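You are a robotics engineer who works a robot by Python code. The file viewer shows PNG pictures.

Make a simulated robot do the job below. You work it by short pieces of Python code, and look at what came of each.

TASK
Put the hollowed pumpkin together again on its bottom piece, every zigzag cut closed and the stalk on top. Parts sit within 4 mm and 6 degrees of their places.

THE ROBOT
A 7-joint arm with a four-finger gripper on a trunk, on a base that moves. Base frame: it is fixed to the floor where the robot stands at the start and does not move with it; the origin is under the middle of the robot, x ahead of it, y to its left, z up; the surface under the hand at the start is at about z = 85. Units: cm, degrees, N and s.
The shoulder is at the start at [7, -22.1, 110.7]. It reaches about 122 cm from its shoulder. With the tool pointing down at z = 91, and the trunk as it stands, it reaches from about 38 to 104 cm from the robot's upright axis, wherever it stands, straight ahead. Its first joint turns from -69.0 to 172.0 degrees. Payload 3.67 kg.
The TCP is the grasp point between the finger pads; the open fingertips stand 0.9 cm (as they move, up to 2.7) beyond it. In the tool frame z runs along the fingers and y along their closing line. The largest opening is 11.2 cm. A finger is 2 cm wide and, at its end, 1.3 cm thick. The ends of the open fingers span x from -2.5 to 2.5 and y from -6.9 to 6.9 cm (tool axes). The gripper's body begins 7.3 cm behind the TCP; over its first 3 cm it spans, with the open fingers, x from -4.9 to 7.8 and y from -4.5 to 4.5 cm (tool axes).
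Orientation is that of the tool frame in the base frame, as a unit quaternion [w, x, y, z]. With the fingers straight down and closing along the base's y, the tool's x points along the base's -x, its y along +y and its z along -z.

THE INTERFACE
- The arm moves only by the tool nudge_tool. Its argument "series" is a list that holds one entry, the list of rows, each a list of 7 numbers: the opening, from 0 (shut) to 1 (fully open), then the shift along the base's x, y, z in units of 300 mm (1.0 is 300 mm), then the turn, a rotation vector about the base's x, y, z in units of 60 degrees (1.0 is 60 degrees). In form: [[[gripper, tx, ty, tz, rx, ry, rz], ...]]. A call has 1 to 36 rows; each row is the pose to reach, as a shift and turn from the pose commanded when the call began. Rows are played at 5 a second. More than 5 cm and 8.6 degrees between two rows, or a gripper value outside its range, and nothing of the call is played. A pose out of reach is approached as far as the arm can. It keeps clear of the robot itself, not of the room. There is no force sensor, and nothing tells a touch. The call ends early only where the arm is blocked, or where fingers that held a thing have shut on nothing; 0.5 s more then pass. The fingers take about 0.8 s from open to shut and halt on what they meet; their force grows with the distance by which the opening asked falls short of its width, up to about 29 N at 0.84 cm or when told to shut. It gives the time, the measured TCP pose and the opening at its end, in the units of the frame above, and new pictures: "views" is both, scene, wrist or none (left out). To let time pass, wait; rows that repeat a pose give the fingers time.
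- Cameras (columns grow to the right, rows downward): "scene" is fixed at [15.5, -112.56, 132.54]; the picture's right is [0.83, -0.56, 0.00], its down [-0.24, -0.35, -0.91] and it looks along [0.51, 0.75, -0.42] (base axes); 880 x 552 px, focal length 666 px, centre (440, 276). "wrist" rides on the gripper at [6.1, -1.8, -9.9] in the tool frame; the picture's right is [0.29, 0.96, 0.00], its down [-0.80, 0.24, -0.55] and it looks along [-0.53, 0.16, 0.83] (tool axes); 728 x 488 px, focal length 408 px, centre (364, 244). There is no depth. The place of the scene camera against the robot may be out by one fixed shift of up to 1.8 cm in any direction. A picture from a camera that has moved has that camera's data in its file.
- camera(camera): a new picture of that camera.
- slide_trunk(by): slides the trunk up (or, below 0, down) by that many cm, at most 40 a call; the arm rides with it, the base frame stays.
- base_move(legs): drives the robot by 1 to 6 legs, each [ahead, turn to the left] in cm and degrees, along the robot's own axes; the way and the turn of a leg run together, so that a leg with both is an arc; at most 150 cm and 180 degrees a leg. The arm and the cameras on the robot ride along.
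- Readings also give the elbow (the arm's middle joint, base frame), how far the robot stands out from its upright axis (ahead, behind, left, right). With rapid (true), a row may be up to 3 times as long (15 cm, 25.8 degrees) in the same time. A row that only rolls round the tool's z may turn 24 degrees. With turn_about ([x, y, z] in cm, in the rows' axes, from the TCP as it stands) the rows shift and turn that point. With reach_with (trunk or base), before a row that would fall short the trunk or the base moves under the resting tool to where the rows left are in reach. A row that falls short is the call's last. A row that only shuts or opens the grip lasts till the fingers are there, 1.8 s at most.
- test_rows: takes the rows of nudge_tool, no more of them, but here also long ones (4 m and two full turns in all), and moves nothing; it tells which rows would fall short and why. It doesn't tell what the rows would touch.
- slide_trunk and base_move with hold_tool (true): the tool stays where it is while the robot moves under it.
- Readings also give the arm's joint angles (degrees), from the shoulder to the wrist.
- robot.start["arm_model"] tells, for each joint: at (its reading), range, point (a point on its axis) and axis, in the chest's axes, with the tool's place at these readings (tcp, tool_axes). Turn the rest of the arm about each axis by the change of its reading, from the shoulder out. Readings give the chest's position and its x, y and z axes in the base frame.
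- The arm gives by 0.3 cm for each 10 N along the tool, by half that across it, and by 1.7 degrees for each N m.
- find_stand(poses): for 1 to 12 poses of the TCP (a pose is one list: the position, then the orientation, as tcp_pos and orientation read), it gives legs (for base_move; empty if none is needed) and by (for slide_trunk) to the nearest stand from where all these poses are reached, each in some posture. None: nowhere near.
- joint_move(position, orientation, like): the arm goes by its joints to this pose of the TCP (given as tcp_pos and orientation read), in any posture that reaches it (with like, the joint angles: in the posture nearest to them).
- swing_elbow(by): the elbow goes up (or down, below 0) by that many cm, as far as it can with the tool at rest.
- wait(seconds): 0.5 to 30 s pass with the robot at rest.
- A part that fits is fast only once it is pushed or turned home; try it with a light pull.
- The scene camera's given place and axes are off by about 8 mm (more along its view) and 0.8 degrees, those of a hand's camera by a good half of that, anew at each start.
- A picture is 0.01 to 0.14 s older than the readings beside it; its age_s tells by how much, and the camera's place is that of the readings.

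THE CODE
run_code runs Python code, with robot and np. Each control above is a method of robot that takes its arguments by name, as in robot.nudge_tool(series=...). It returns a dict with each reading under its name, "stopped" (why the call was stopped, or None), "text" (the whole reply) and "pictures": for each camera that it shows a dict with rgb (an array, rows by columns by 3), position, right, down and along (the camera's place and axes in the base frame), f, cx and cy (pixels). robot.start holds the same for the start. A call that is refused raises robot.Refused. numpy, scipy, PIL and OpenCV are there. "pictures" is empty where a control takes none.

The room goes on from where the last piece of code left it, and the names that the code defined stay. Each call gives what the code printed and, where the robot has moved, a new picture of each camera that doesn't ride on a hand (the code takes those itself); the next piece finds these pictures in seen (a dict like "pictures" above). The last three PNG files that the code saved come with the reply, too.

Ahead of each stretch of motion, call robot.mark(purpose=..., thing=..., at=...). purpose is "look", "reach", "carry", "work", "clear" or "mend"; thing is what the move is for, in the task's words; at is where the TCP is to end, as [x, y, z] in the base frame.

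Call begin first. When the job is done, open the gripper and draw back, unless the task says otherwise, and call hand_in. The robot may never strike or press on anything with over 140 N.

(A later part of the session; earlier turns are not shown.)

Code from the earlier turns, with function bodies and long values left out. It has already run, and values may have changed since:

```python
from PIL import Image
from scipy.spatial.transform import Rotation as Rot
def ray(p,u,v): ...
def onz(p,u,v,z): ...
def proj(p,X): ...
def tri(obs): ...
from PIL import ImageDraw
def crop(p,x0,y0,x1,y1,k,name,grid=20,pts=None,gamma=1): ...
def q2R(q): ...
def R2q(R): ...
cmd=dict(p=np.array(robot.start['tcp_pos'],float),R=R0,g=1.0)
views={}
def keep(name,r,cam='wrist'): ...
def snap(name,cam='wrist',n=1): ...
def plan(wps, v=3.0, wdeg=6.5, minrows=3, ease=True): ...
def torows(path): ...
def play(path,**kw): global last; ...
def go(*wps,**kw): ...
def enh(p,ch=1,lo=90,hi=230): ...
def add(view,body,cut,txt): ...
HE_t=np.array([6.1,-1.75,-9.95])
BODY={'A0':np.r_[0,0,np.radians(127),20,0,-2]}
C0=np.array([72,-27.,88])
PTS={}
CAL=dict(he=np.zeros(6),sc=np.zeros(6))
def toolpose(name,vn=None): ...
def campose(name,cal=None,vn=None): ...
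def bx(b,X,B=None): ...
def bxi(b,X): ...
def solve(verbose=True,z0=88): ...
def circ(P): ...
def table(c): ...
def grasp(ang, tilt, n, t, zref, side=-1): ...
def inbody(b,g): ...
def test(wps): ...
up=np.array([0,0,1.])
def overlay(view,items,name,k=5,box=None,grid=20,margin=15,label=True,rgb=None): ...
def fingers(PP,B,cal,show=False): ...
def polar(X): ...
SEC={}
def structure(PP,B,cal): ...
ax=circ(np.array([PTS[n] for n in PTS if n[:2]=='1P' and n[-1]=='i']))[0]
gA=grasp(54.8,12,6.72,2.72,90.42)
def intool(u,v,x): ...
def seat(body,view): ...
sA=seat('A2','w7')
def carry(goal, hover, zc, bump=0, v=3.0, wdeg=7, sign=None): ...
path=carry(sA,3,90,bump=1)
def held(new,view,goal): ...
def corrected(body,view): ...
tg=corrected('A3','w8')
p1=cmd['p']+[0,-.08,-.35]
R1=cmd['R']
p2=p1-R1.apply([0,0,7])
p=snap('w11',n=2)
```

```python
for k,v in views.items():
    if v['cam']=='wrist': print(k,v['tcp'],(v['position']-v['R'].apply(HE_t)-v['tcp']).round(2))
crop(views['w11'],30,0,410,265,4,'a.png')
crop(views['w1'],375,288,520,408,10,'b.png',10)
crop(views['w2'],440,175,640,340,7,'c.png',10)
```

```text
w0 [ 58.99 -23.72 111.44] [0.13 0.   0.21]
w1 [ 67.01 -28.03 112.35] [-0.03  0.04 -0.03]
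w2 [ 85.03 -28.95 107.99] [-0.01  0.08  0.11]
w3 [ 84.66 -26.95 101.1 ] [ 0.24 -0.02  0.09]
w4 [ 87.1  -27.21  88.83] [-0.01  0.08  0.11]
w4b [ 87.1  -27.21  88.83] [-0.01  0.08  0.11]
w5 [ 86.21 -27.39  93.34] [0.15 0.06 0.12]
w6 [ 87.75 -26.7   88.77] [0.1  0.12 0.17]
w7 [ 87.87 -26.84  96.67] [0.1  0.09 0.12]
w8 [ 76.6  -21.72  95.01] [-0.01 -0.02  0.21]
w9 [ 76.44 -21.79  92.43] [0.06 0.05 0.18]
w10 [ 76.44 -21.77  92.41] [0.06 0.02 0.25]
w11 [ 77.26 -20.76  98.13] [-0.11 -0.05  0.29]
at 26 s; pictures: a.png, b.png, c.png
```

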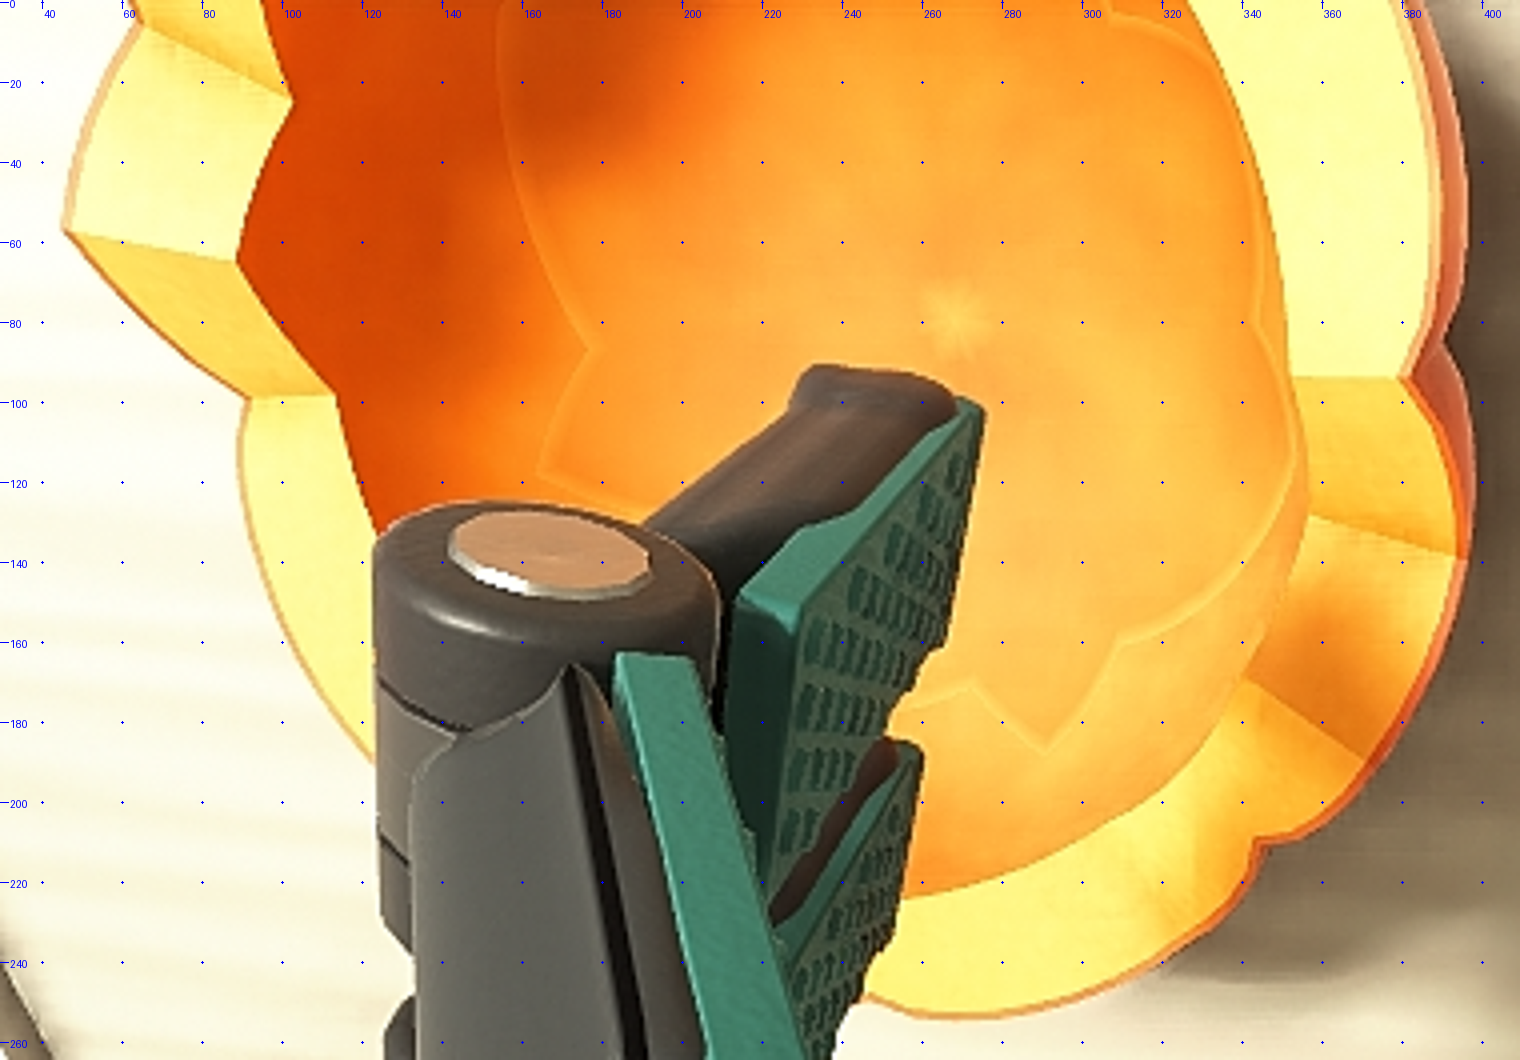

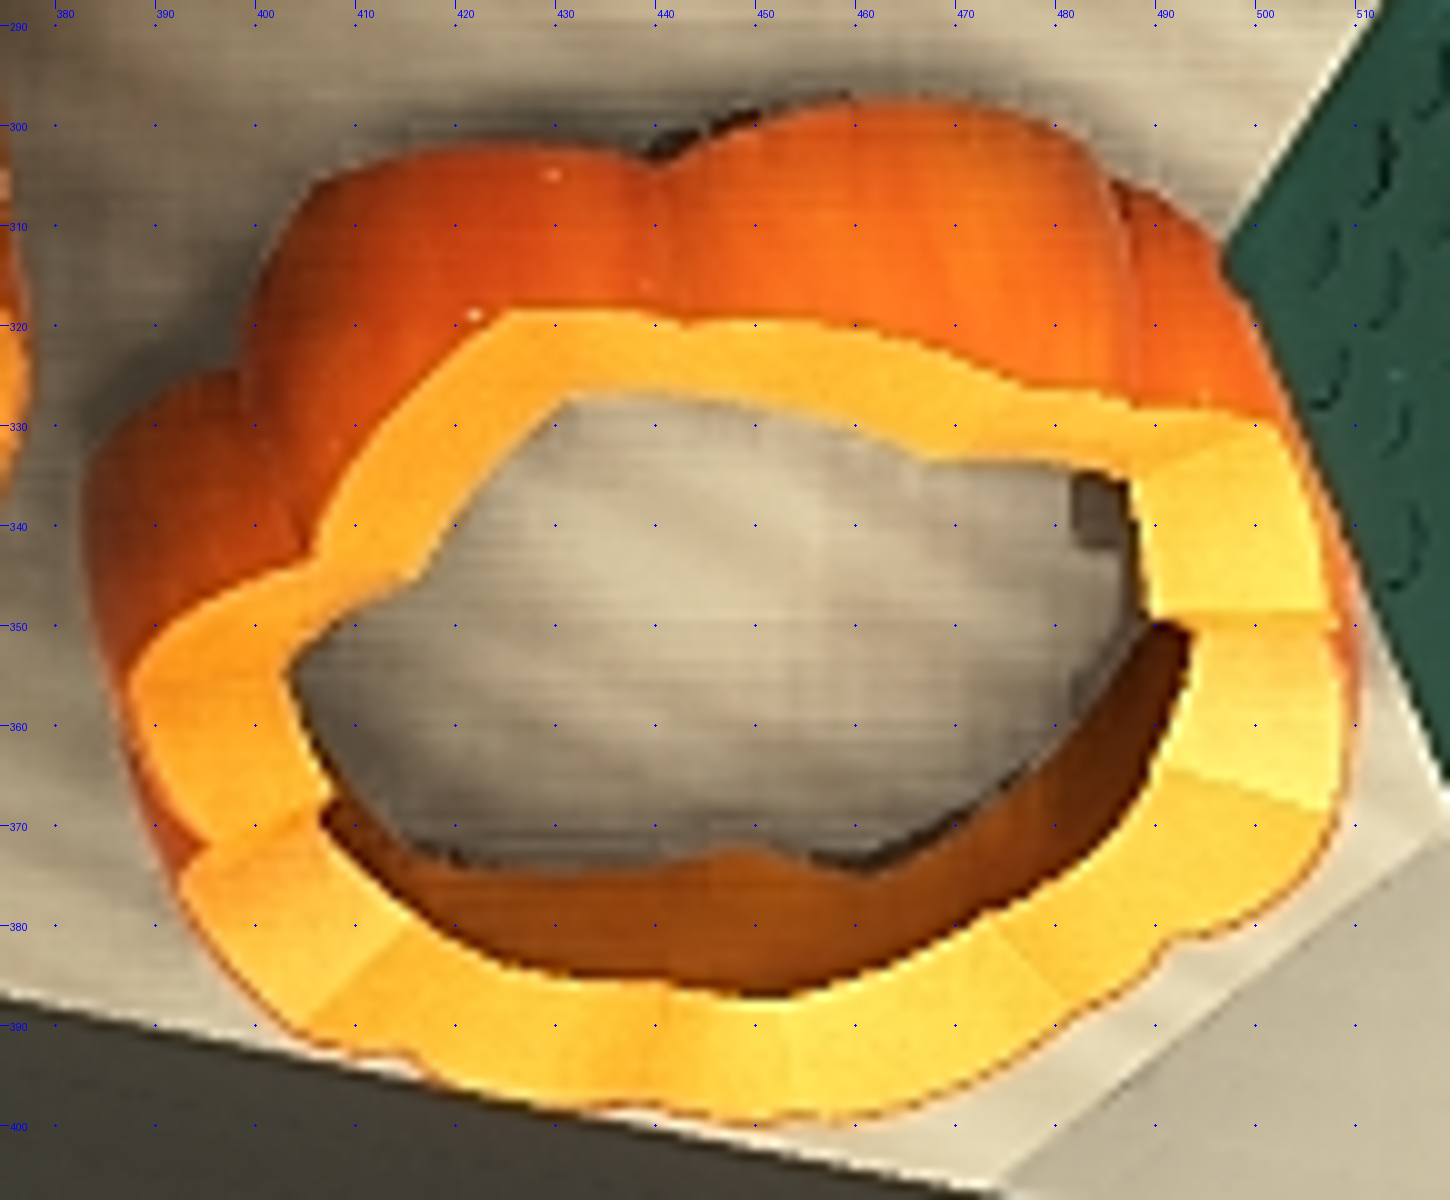

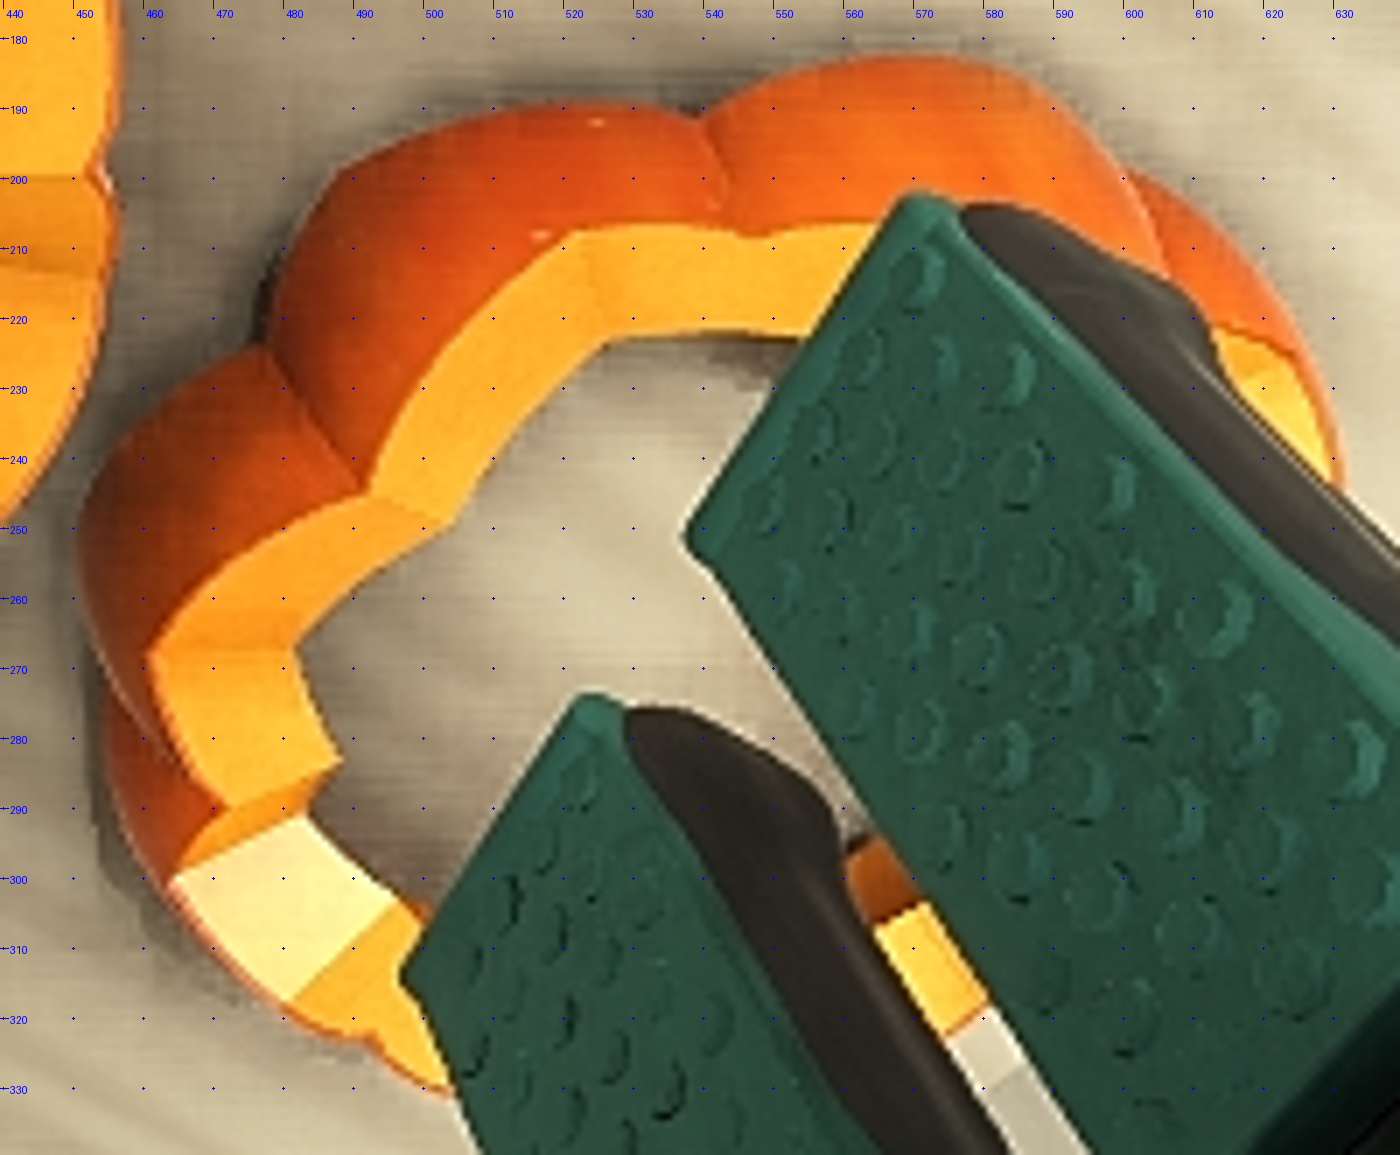

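```python
BODY['S1']=np.array([0,0,0,-.4,-.5,0.])
add('w11','S1','2','V3o 65.3 6;V3i 102.7 24.7;P4o 46.7 57;P4i 88.5 65;V4o 92.3 98.7;V4i 113.3 97.7;P1i 352 93.5;P1o 379.3 93.7;V0i 356.3 128;V0o 393.3 138.7;P0i 340 168.3;P0o 370.7 189.7')
add('w11','S1','1','C 268 80;P1i 163.5 117.5;V0i 177 86;V2i 273 171.5;P3i 291 188;V3i 310 160.5')
solve()
ax=circ(np.array([PTS[n] for n in PTS if n[:2]=='1P' and n[-1]=='i']))[0];print(ax)
def parse(t): return {i.split()[0]:(float(i.split()[1])+.5,float(i.split()[2])+.5) for i in t.split(';')}
Bw1='V0o 425 318.7;V0i 431 327.5;P1o 405.7 343;P1i 416.3 345;V1o 387.5 356;V1i 403 354.5;P2o 395.5 372;P2i 408 367.3;V2o 392.5 375.7;V2i 406.5 369.7;P3o 404.5 391;P3i 416 378.5;V3i 440 385.7;P4i 453 387.3;V4o 482 389;V4i 473 379;P5o 507.3 368.7;P5i 490 364;V5i 494 350.7;P6o 507.5 348.7;P6i 489.5 349;V6o 502 330;V6i 487.3 335.7;P0o 477 326;P0i 467 333.7'
Bw2='V0o 521 207.7;V0i 526.5 223.3;P1o 492 244.7;P1i 504 249.5;V1o 460.7 267.7;V1i 481.5 267.5;P2o 472.5 290;P2i 488.5 283;V2o 464 300;V2i 483 290.7;P3o 481 317.5;P3i 496.3 303;V6o 624 225.5'
a,b=parse(Bw1),parse(Bw2);T={}
for n in b:
    T[n],e=tri([(campose('w1'),*a[n]),(campose('w2'),*b[n])]);print(n,T[n].round(2),e)
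zz={k:np.mean([T[n][2] for n in T if n[0]+n[-1]==k]) for k in('Pi','Po','Vi','Vo')};print(zz)
for n in a:
    if n not in T: T[n]=onz(campose('w1'),*a[n],zz[n[0]+n[-1]])
cs=[circ(np.array([T[n] for n in T if n[0]+n[-1]==k])) for k in('Pi','Vi')];print(cs)
cB=(cs[0][0]+cs[1][0])/2
angs={n:np.degrees(np.arctan2(*(T[n][:2]-cB)[::-1])).round(1) for n in T};print(angs)
def curve(c,io,step=1.5):
    ks=sorted([(SEC[n],n) for n in SEC if n[0]==c]);ph=polar(PTS['1P3i'])[0]
    def avg(t,gr):
        L=[polar(PTS[n+io])[1:] for k,n in ks if n[1]==t and n+io in PTS and (io=='i' or (k%3==2)==gr)]
        return np.mean(L,0) if L else avg(t,not gr)+np.array([-.5,-.1])*(1 if gr else -1)
    an=np.arange(0,360.1,step);f=np.interp(an,[15*k for k,n in ks],[n[1]=='P' for k,n in ks],period=360)[:,None]
    g=(np.abs(np.sin(np.radians((an-30)*4)))**.7/np.sin(np.radians(60))**.7)[:,None]
    rz=(1-g)*(f*avg('P',True)+(1-f)*avg('V',True))+g*(f*avg('P',False)+(1-f)*avg('V',False))
    t=np.radians(an+ph);return np.c_[ax[0]+rz[:,0]*np.cos(t),ax[1]+rz[:,0]*np.sin(t),rz[:,1]]
def mkbody(cen,yaw,dz):
    R=Rot.from_euler('z',yaw,degrees=True);return np.r_[R.as_rotvec(),np.r_[cen,88+dz]-R.apply(np.r_[ax,88]-C0)-C0]
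def drawc(view,box,k,curves,gamma=1):
    c=campose(view);im=crop(c,*box,k,'/tmp/t.jpg',0,gamma=gamma);d=ImageDraw.Draw(im)
    for X,col in curves:
        U=(proj(c,X)-box[:2])*k;d.line([tuple(u) for u in U],fill=col,width=1)
    return im
def sheet(ims,nc,name):
    w=max(i.width for i in ims);h=max(i.height for i in ims);S=Image.new('RGB',(w*nc,h*-(-len(ims)//nc)))
    for j,i in enumerate(ims): S.paste(i,(w*(j%nc),h*(j//nc)))
    S.save(name)
g0=(angs['P1i']+angs['P1o']+angs['P2i']+angs['P2o']-90)/4
for view,box,k,nm in (('s7',(425,190,520,245),6,'a.png'),('w1',(375,288,520,408),3,'b.png')):
    ims=[]
    for j in range(8):
        yaw=(g0-32.4+45*j+180)%360-180;B={'x':mkbody(cB,yaw,-6.05)}
        im=drawc(view,box,k,[(bx('x',curve('2','o'),B),(0,0,255)),(bx('x',curve('2','i'),B),(0,255,255))]);ImageDraw.Draw(im).text((5,5),f'{j} {yaw:.0f}',fill=(0,0,0));ims.append(im)
    sheet(ims,3,nm)
```

```text
rms 0.27 big []
he [ 0.56  0.15 -0.13] [ 0.22 -0.4  -0.56] +- [0.1  0.1  0.15] [0.07 0.07 0.12]
sc [ 0.25 -0.2  -0.31] [ 0.49 -0.76  0.69] +- [0.2  0.13 0.19] [0.34 0.43 0.38]
A0 [1.275e+02 1.000e-01 1.000e-01] [22.04 -0.68 -3.03] +- [0.2 0.2 0.1] [0.11 0.1  0.05]
A1 [1.219e+02 2.000e-01 1.000e-01] [22.59 -0.86 -3.13] +- [0.3 0.3 0.1] [0.09 0.09 0.09]
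A2 [122.3   1.8  -0.2] [22.48 -0.87  4.58] +- [0.3 0.3 0.1] [0.1  0.09 0.09]
A3 [ 0.1 -0.   0.3] [0.14 0.27 3.06] +- [0.2 0.2 0.1] [0.02 0.03 0.05]
S1 [-1.6 -0.1  0.3] [-0.37 -0.6   0.03] +- [0.3 0.2 0.1] [0.09 0.1  0.1 ]
{'w0': [0.02, -0.02, 0.02], 'w1': [0.03, 0.03, 0.0], 'w2': [-0.04, -0.03, -0.03], 'w3': [-0.05, -0.06, 0.04], 'w5': [-0.0, 0.0, 0.0], 'w7': [0.0, 0.0, 0.0], 'w8': [0.03, 0.1, -0.03], 'w11': [0.0, 0.0, -0.0]}
[ 72.45396981 -27.48631506]
V0o [ 90.51 -13.88  88.13] [array([-0.1, -0.1]), array([0.1, 0.1])]
V0i [ 91.81 -12.56  87.91] [array([0., 0.]), array([-0., -0.])]
P1o [ 94.18 -14.95  88.92] [array([0.1, 0.1]), array([-0.1, -0.1])]
P1i [ 94.59 -13.41  88.43] [array([-0., -0.]), array([0.1, 0. ])]
V1o [ 97.86 -15.99  88.04] [array([-0.3, -0.3]), array([0.5, 0.4])]
V1i [ 97.48 -14.    87.64] [array([-0., -0.]), array([0., 0.])]
P2o [ 99.16 -14.49  89.17] [array([0., 0.]), array([-0.1, -0. ])]
P2i [ 98.22 -13.19  88.81] [array([-0.2, -0.2]), array([0.3, 0.3])]
V2o [101.51 -13.99  87.82] [array([0.1, 0.1]), array([-0.1, -0.1])]
V2i [ 99.98 -12.62  87.69] [array([-0.1, -0.1]), array([0.1, 0.1])]
P3o [101.81 -12.39  89.55] [array([-0.2, -0.2]), array([0.3, 0.3])]
P3i [100.52 -11.14  88.35] [array([0.2, 0.2]), array([-0.2, -0.2])]
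V6o [89.42 -4.62 88.2 ] [array([-0.1, -0.2]), array([0.2, 0.2])]
{'Pi': np.float64(88.53051009378252), 'Po': np.float64(89.21377510677075), 'Vi': np.float64(87.74880535503196), 'Vo': np.float64(88.04997237449177)}
[(array([96.0492984 , -8.51617778]), np.float64(5.135855987548928)), (array([95.9928072 , -8.54550747]), np.float64(5.713904667135502))]
{'V0o': np.float64(-135.9), 'V0i': np.float64(-136.2), 'P1o': np.float64(-106.0), 'P1i': np.float64(-106.3), 'V1o': np.float64(-76.2), 'V1i': np.float64(-75.1), 'P2o': np.float64(-62.2), 'P2i': np.float64(-64.7), 'V2o': np.float64(-44.8), 'V2i': np.float64(-46.0), 'P3o': np.float64(-33.7), 'P3i': np.float64(-30.1), 'V6o': np.float64(149.4), 'V3i': np.float64(12.8), 'P4i': np.float64(29.3), 'V4o': np.float64(57.9), 'V4i': np.float64(58.3), 'P5o': np.float64(103.3), 'P5i': np.float64(102.3), 'V5i': np.float64(118.3), 'P6o': np.float64(132.7), 'P6i': np.float64(133.2), 'V6i': np.float64(147.8), 'P0o': np.float64(178.4), 'P0i': np.float64(179.2)}
at 26 s; pictures: a.png, b.png
```

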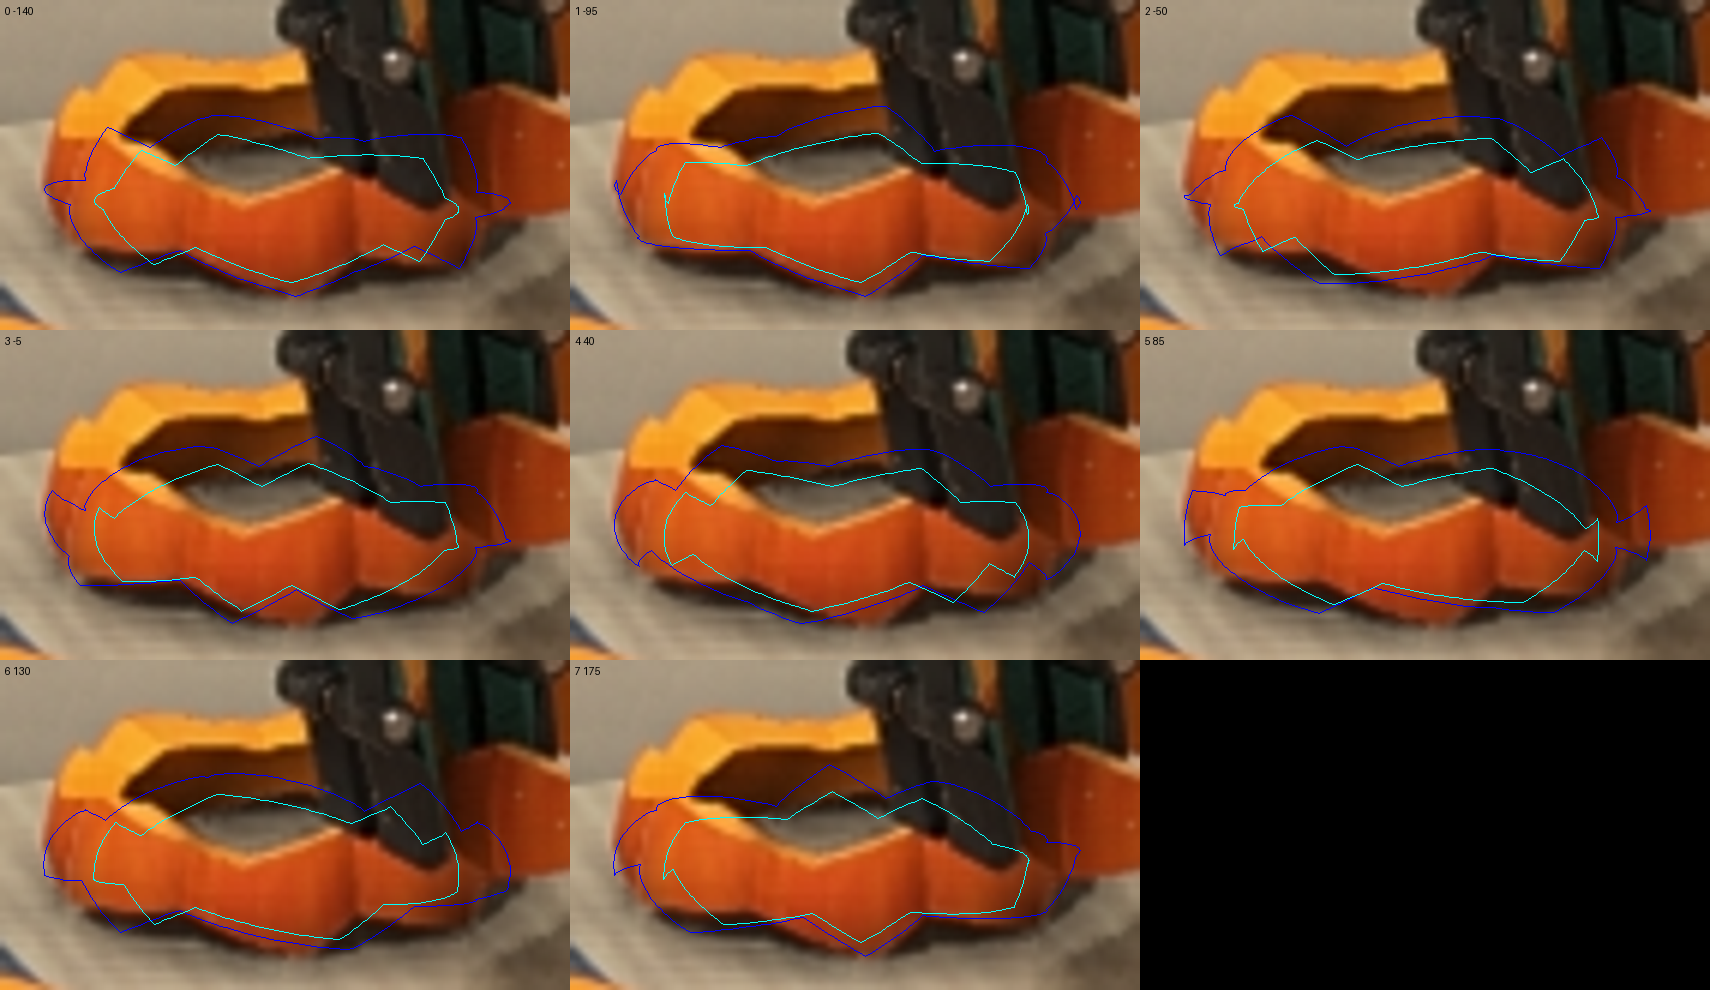

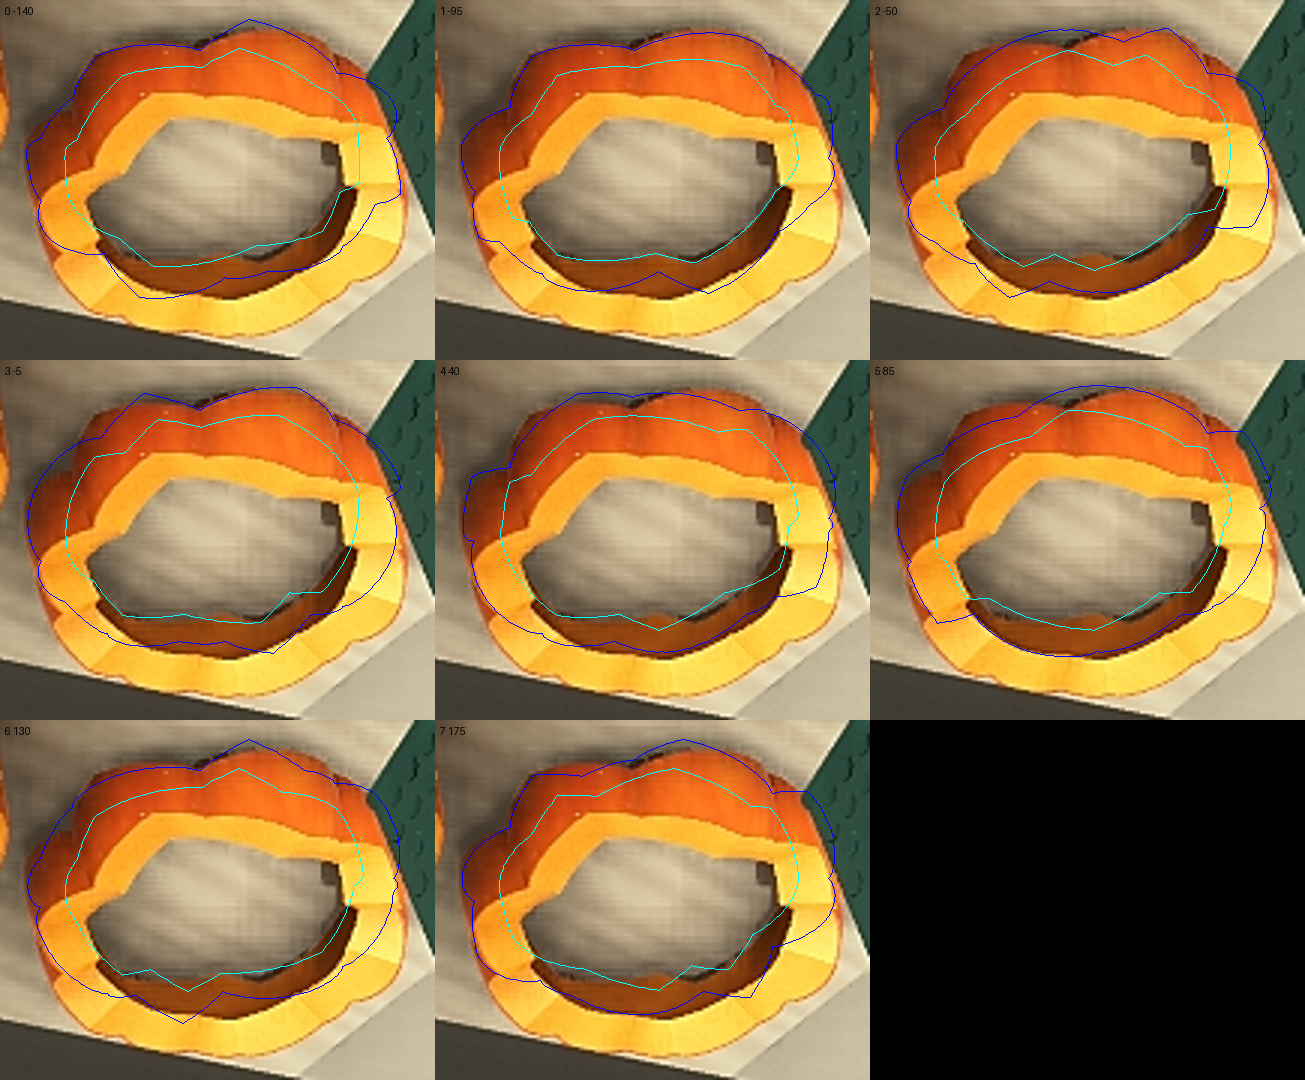

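```python
BODY['B0']=mkbody(cB,-93.8,-6.05)
for n in T: PTS['3'+n]=bxi('B0',T[n])
SEC.update({'3V0':21,'3P1':23,'3V1':1,'3P2':2,'3V2':3,'3P3':4,'3V3':7,'3P4':8,'3V4':10,'3P5':13,'3V5':14,'3P6':15,'3V6':16,'3P0':18})
add('w1','B0','3',Bw1);add('w2','B0','3',Bw2)
add('w1','B0','2','V5o 406 306;P5o 440.5 304;P6o 398.5 324.5;V1i 448 372;P2i 461 375')
add('w2','B0','2','V5o 488 199;P5o 539.5 191.5;P6o 477.5 224')
add('s11','B0','2','V5o 474 238.5;P6o 484 232;P5o 455.5 231.5')
add('s11','B0','3','V0o 465.5 223.7;P1o 483 218;V1o 501.5 219.5;V1i 493 218.5;P2o 501.5 212;P2i 493.5 213')
solve();table('3')
overlay('w5',[('B0','3'),('B0','2')],'a.png',k=6,box=(35,225,200,400),grid=10)
overlay('w3',[('B0','3'),('B0','2')],'b.png',k=6,box=(170,165,320,345),grid=10)
print('outer',intool(440,146,2.47),intool(478,212,2.5),'inner',intool(353,119,2.47),intool(342,171,2.5))
tp,tR=toolpose('w7')
for n in('2P0o','2V0o','1P4o','2P1i','2P0i','2V6i','1P4i'): print(n,tR.inv().apply(bx('A2',PTS[n])-tp).round(2))
ax=circ(np.array([PTS[n] for n in PTS if n[:2]=='1P' and n[-1]=='i']))[0]
gB=grasp(polar(PTS['3P0i'])[0]+7.5,-18,7.26,3.1,90.05,side=1)
pB=inbody('B0',gB);qB=inbody('S1',gB);print(pB[0],qB[0])
pre=pB[0]-pB[1].apply([0,0,10])
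test([(pre,pB[1],.55),(pB[0],pB[1],.55),(pB[0]+10*up,pB[1],0),(qB[0]+4*up,qB[1],0),(qB[0],qB[1],0)])
```

```text
rms 0.28 big []
he [ 0.56  0.15 -0.13] [ 0.23 -0.4  -0.56] +- [0.1  0.1  0.15] [0.07 0.06 0.12]
sc [ 0.19 -0.15 -0.21] [ 0.6  -0.94  0.89] +- [0.17 0.13 0.18] [0.33 0.41 0.34]
A0 [1.275e+02 1.000e-01 1.000e-01] [22.04 -0.68 -3.04] +- [0.2 0.2 0.1] [0.11 0.1  0.05]
A1 [1.219e+02 3.000e-01 1.000e-01] [22.59 -0.87 -3.13] +- [0.3 0.3 0.1] [0.09 0.09 0.09]
A2 [122.4   1.9  -0.2] [22.48 -0.87  4.58] +- [0.3 0.3 0.1] [0.1  0.09 0.09]
A3 [ 0.1 -0.   0.3] [0.14 0.27 3.07] +- [0.2 0.2 0.1] [0.02 0.03 0.05]
B0 [-93.8   0.   -0. ] [24.5  18.85 -6.02] +- [0.3 0.3 0.2] [0.11 0.12 0.09]
S1 [-1.6 -0.1  0.3] [-0.37 -0.6   0.03] +- [0.3 0.2 0.1] [0.09 0.1  0.1 ]
{'w0': [0.02, -0.02, 0.02], 'w1': [0.03, 0.04, -0.0], 'w2': [-0.04, -0.04, -0.03], 'w3': [-0.05, -0.06, 0.04], 'w5': [-0.0, -0.0, -0.0], 'w7': [-0.0, 0.0, -0.0], 'w8': [0.03, 0.1, -0.03], 'w11': [0.0, -0.0, 0.0]}
3P0i ang   -87.5 r  5.11 z  94.59   3P0o ang   -87.7 r  7.15 z  95.30   
3V0i ang   -42.6 r  5.70 z  93.84   3V0o ang   -42.3 r  7.66 z  94.18   
3P1i ang   -12.8 r  5.12 z  94.57   3P1o ang   -12.6 r  6.71 z  95.07   
3V1i ang    17.5 r  5.69 z  93.86   3V1o ang    17.3 r  7.70 z  94.17   
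3P2i ang    32.2 r  5.11 z  94.60   3P2o ang    32.4 r  6.72 z  95.12   
3V2i ang    47.3 r  5.68 z  93.83   3V2o ang    47.3 r  7.67 z  94.14   
3P3i ang    62.3 r  5.12 z  94.58   3P3o ang    62.3 r  7.09 z  95.33   
3V3i ang   107.1 r  5.69 z  93.83   
3P4i ang   122.6 r  5.12 z  94.59   
3V4i ang   152.3 r  5.69 z  93.84   3V4o ang   152.3 r  7.69 z  94.20   
3P5i ang  -162.8 r  5.12 z  94.62   3P5o ang  -162.7 r  7.12 z  95.30   
3V5i ang  -147.7 r  5.69 z  93.84   
3P6i ang  -132.7 r  5.13 z  94.60   3P6o ang  -132.7 r  7.14 z  95.34   
3V6i ang  -117.7 r  5.70 z  93.85   3V6o ang  -117.6 r  7.67 z  94.16   
w5 3P1o 182.6 319.8;3P1i 178.2 329.2;3V1o 132.8 271.2;3V1i 142.6 295.7;3P2o 97.2 291.7;3P2i 116.7 308.6;3V2o 77.5 272.2;3V2i 103.4 295.5;3P3o 50.7 301.9;3P3i 87.7 316.7;3V3i 82.2 342.8;3P4i 88.3 367.5;3V4o 99.9 399.9;3V4i 116.5 388.0;2V0o 90.5 253.8;2V0i 112.7 271.1;2P1o 75.8 283.8;2P1i 93.8 291.6;2V1o 97.6 332.4;2V1i 110.6 331.3;2P2o 94.8 364.9;2P2i 113.4 357.1;2V2o 169.9 399.0;2V2i 173.2 385.6;2V6o 163.7 239.5;2V6i 169.8 260.9;2P0o 94.4 252.5;2P0i 118.0 270.6
w3 3V0o 276.2 259.3;3V0i 257.6 263.7;3P1o 227.6 235.1;3P1i 222.7 245.9;3V1o 187.9 198.2;3V1i 193.8 220.5;3P2i 173.7 230.8;3V6o 266.0 344.0;3P5i 205.2 331.9;3V5i 225.7 332.4;3P6i 232.1 332.4;3V6i 251.6 326.5;3P0o 276.1 326.5;3P0i 256.3 310.5;2V2o 207.1 323.5;2V2i 210.2 310.9;2P3o 239.7 335.8;2P3i 237.2 324.4;2V3o 265.4 331.0;2V3i 257.1 316.2;2P4o 276.0 333.8;2P4i 265.3 317.7;2V4o 290.5 310.3;2V4i 279.9 302.4;2P5o 293.7 268.2;2P5i 281.4 266.6;2V5o 279.7 217.3;2V5i 266.3 227.5;2P6o 249.0 210.7;2P6i 244.6 219.3;2V6o 208.2 177.6;2V6i 212.1 196.6;2P0i 170.7 205.1
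outer [2.47 1.59 2.69] [ 2.5   1.87 -1.76] inner [ 2.47 -1.43  2.72] [ 2.5  -1.58 -1.63]
2P0o [-0.95  0.97 -0.79]
2V0o [1.17 1.27 0.4 ]
1P4o [1.15 1.53 2.08]
2P1i [ 2.5  -1.02  0.11]
2P0i [-0.76 -0.59  0.08]
2V6i [-3.79 -1.51  1.32]
1P4i [ 0.85 -0.56  3.11]
[90.07840552 -9.21818186 89.22631708] [ 72.93262996 -34.01770654  95.2398872 ]
every row is in reach
at 26 s; pictures: scene, a.png, b.png
```

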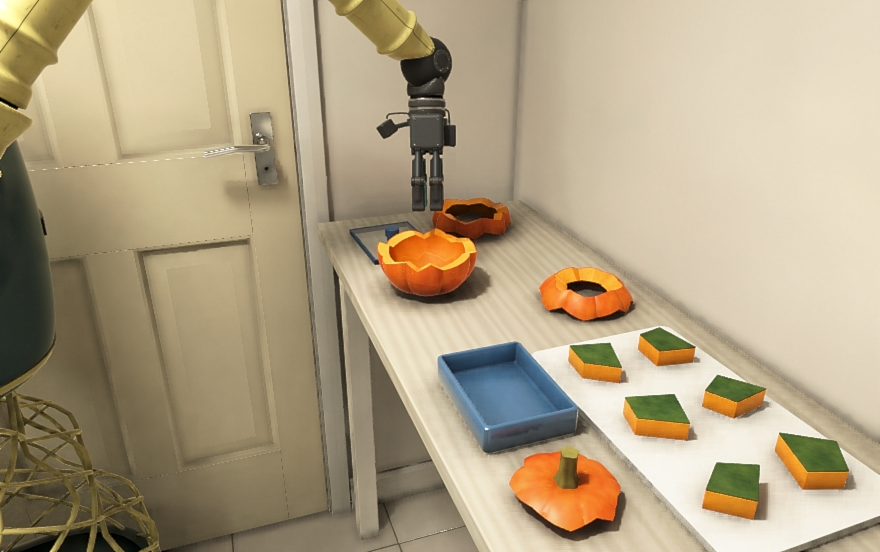

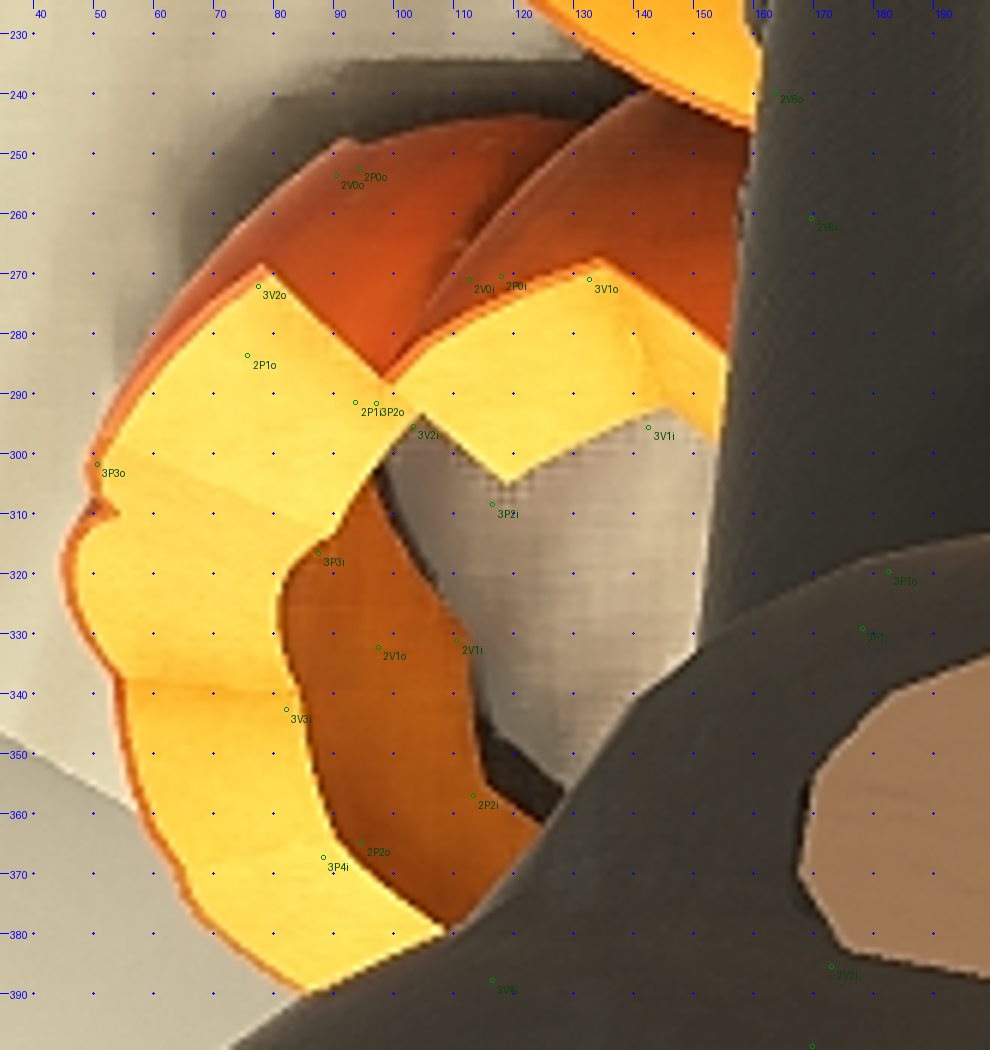

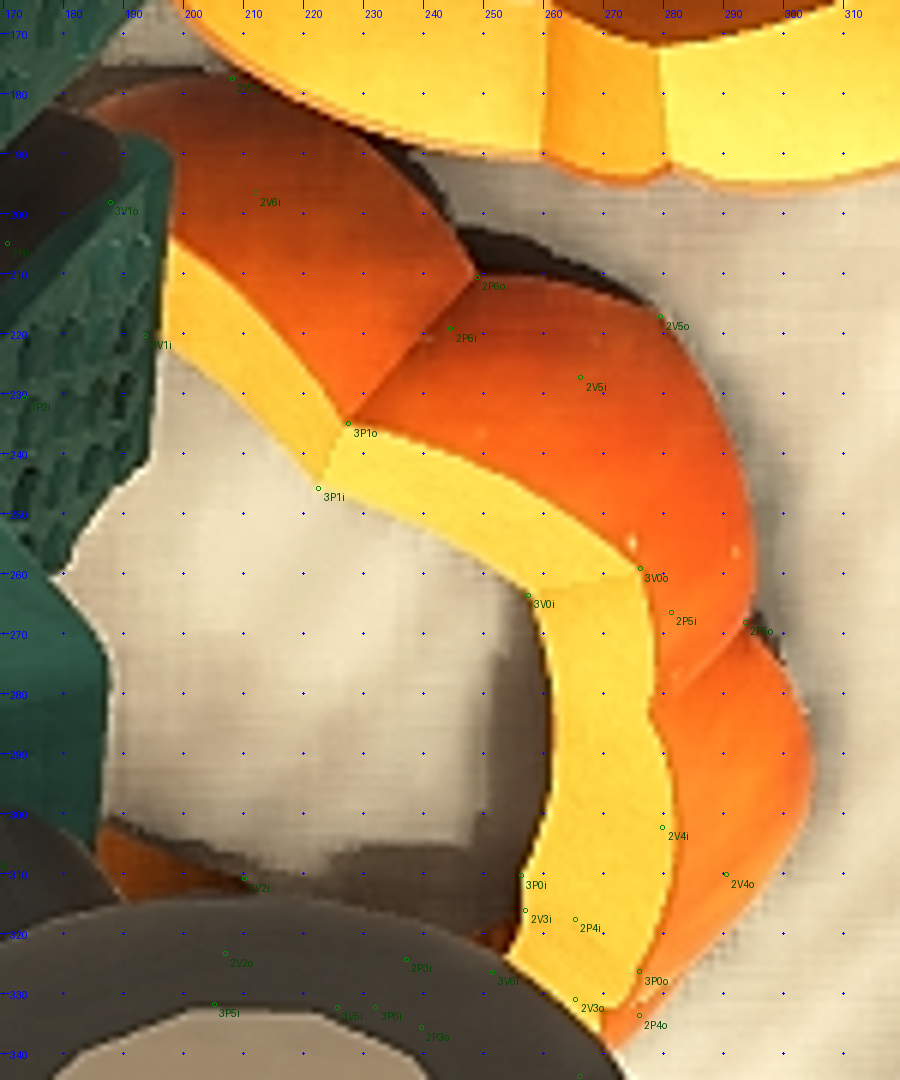

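```python
add('w3','B0','3','V0o 276 259.3;V0i 257.5 263.5;P1o 227 235;P1i 223 245.5')
add('w5','B0','3','V1o 134.3 268.5;V1i 145.5 292.3;P2o 99 288.5;P2i 119 305.3;V2o 78.5 269.5;V2i 104.5 293;P3i 90 313.5;V3i 84.5 339.7;V3o 55 337.5;P4i 90.5 364')
pre=pB[0]-pB[1].apply([0,0,8])
robot.mark(purpose='reach',thing='middle pumpkin ring',at=pB[0].round(1).tolist())
r=go((pre,pB[1],.56))
p=snap('w12',n=2);overlay('w12',[('B0','3'),('S1','2')],'b.png',k=2,box=(0,0,728,488))
```

```text
t 28.7 tcp [92.56, -9.01, 97.01] err [ 0.02 -0.06  0.18] [ 0.12 -0.    0.15] w 6.4 J [118.8, -12.8, -7.5, 50.3, 12.6, -87.1, 86.4] stopped None
w12 3V0o 351.1 217.6;3V0i 384.8 207.7;3P1o 395.3 272.0;3P1i 416.7 251.2;3V1o 447.1 308.8;3V1i 458.1 278.3;3P2o 482.9 312.7;3P2i 484.8 281.9;3V2o 520.5 317.0;3V2i 513.7 283.3;3P3o 557.1 314.6;3P3i 538.8 275.7;3V6o 410.6 39.3;3V3i 613.8 219.2;3P4i 614.7 193.7;3V4o 677.5 98.9;3V4i 619.3 123.9;3P5o 555.7 21.2;3P5i 534.1 76.2;3V5i 501.4 57.2;3P6o 454.1 28.8;3P6i 467.2 78.9;3V6i 434.4 79.2;3P0o 357.1 117.2;3P0i 398.3 136.2;2V0o 82.5 213.7;2V0i 73.3 225.2;2P1o 37.4 200.5;2P1i 38.0 211.6;2V4o 20.7 318.4;2V4i 23.9 310.1;2P5o 66.0 358.2;2P5i 62.7 343.3;2V5o 115.4 349.9;2V5i 100.4 331.0;2P6o 106.4 343.5;2P6i 96.6 330.2;2V6o 129.7 298.9;2V6i 111.0 290.0;2P0o 87.0 252.5;2P0i 77.6 254.3
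at 29 s; pictures: scene, b.png
```

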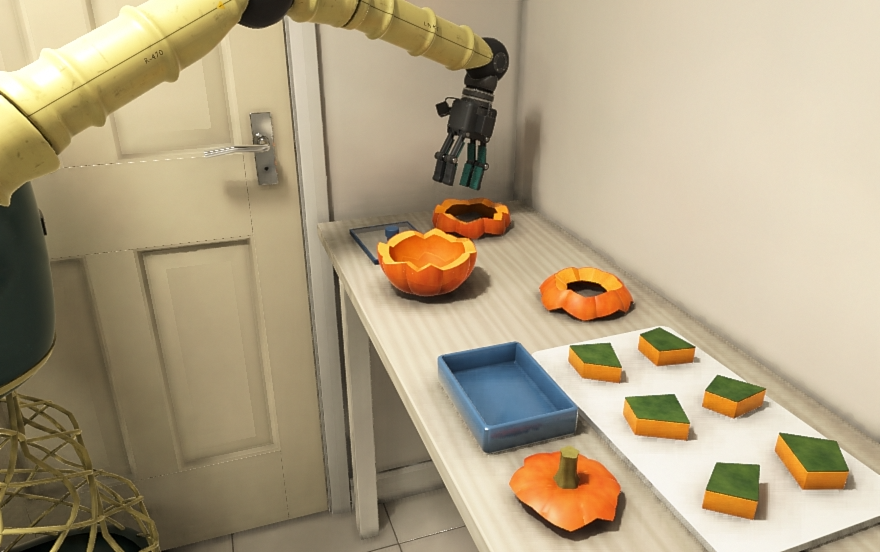

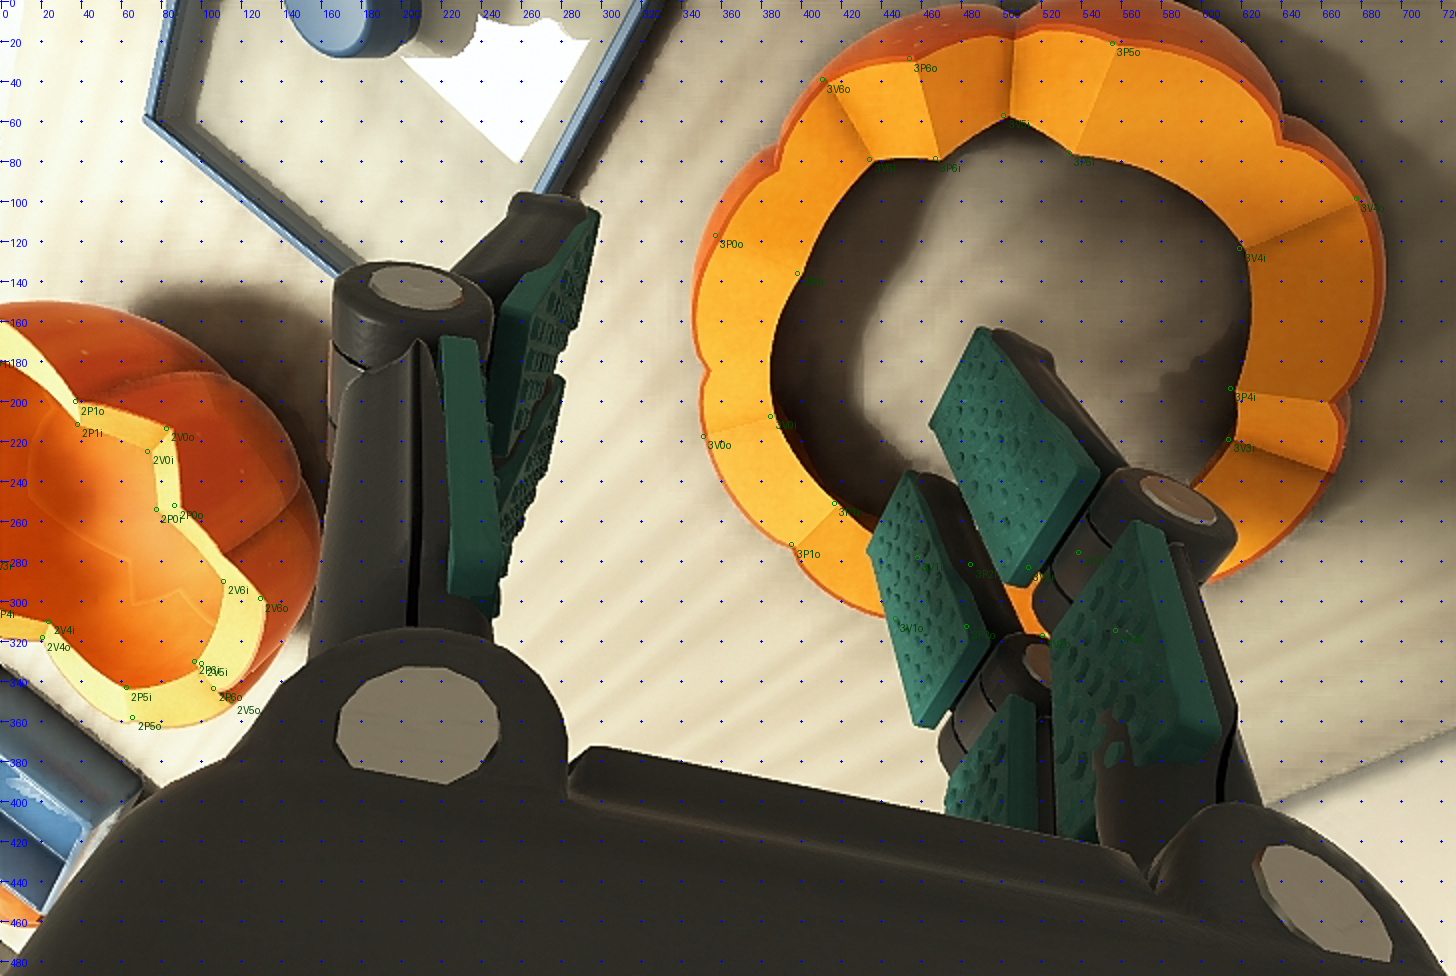

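```python
add('w12','B0','3','V0o 351.5 217.5;V0i 385.5 207.5;P1o 395.5 272;P1i 417.5 251;V6o 412 39.5;V6i 436 79.5;P6o 456 29.7;P6i 469.3 79.5;V5i 504 57.5;V5o 507.5 18.5;P5o 559 21.5;P5i 537 76.7;V4i 622.7 124.5;V4o 681 99.5;P4i 618 194.5;P4o 665.5 201;V3i 616 220;V3o 665 235.5')
solve(False);print(BODY['B0'].round(3),CAL)
ax=circ(np.array([PTS[n] for n in PTS if n[:2]=='1P' and n[-1]=='i']))[0]
gB=grasp(polar(PTS['3P0i'])[0]+7.5,-18,7.26,3.0,90.05,side=1)
pB=inbody('B0',gB);print(pB[0])
robot.mark(purpose='reach',thing='middle pumpkin ring',at=pB[0].round(1).tolist())
path=plan([(pB[0],pB[1],.56)],v=1.8)
path+=[(pB[0],pB[1],g) for g in (.48,.4,.32,.25,.18,0)]
r=play(path)
p=snap('w13',n=2);overlay('w13',[('B0','3')],'b.png',k=2,box=(0,0,728,488))
crop(snap('s13','scene'),400,110,560,260,6,'a.png',0)
```

```text
[-1.0000e-03 -1.0000e-03 -1.6380e+00  2.4608e+01  1.8844e+01 -6.0560e+00] {'he': array([ 0.01073178,  0.00113149, -0.00171845,  0.2492202 , -0.39397965,
       -0.56212674]), 'sc': array([ 0.00204453, -0.00339293, -0.00427986,  0.49441243, -0.90860987,
        0.97547053])}
[90.12017747 -9.21829146 89.09478814]
t 33.3 tcp [90.14, -9.02, 89.18] err [0.02 0.2  0.09] [-0.06  0.07  0.23] w 2.72 J [117.7, -13.7, -7.2, 58.0, 13.0, -78.3, 85.7] stopped None
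w13 3V0o 338.4 324.0;3V0i 386.6 313.2;3P1o 401.2 404.1;3P1i 432.6 377.1;3V1o 473.8 447.0;3V1i 490.4 409.3;3P2o 528.7 468.5;3P2i 532.3 425.9;3V2o 581.3 470.3;3V2i 573.4 425.5;3P3i 616.5 427.9;3V6o 428.7 85.5;3P5o 699.3 68.4;3P5i 639.8 153.1;3V5i 579.1 116.6;3P6o 507.0 77.0;3P6i 522.2 151.8;3V6i 465.3 145.2;3P0o 345.0 201.8;3P0i 408.3 227.0;3V5o 571.8 47.1
at 33 s; pictures: scene, b.png, a.png
```

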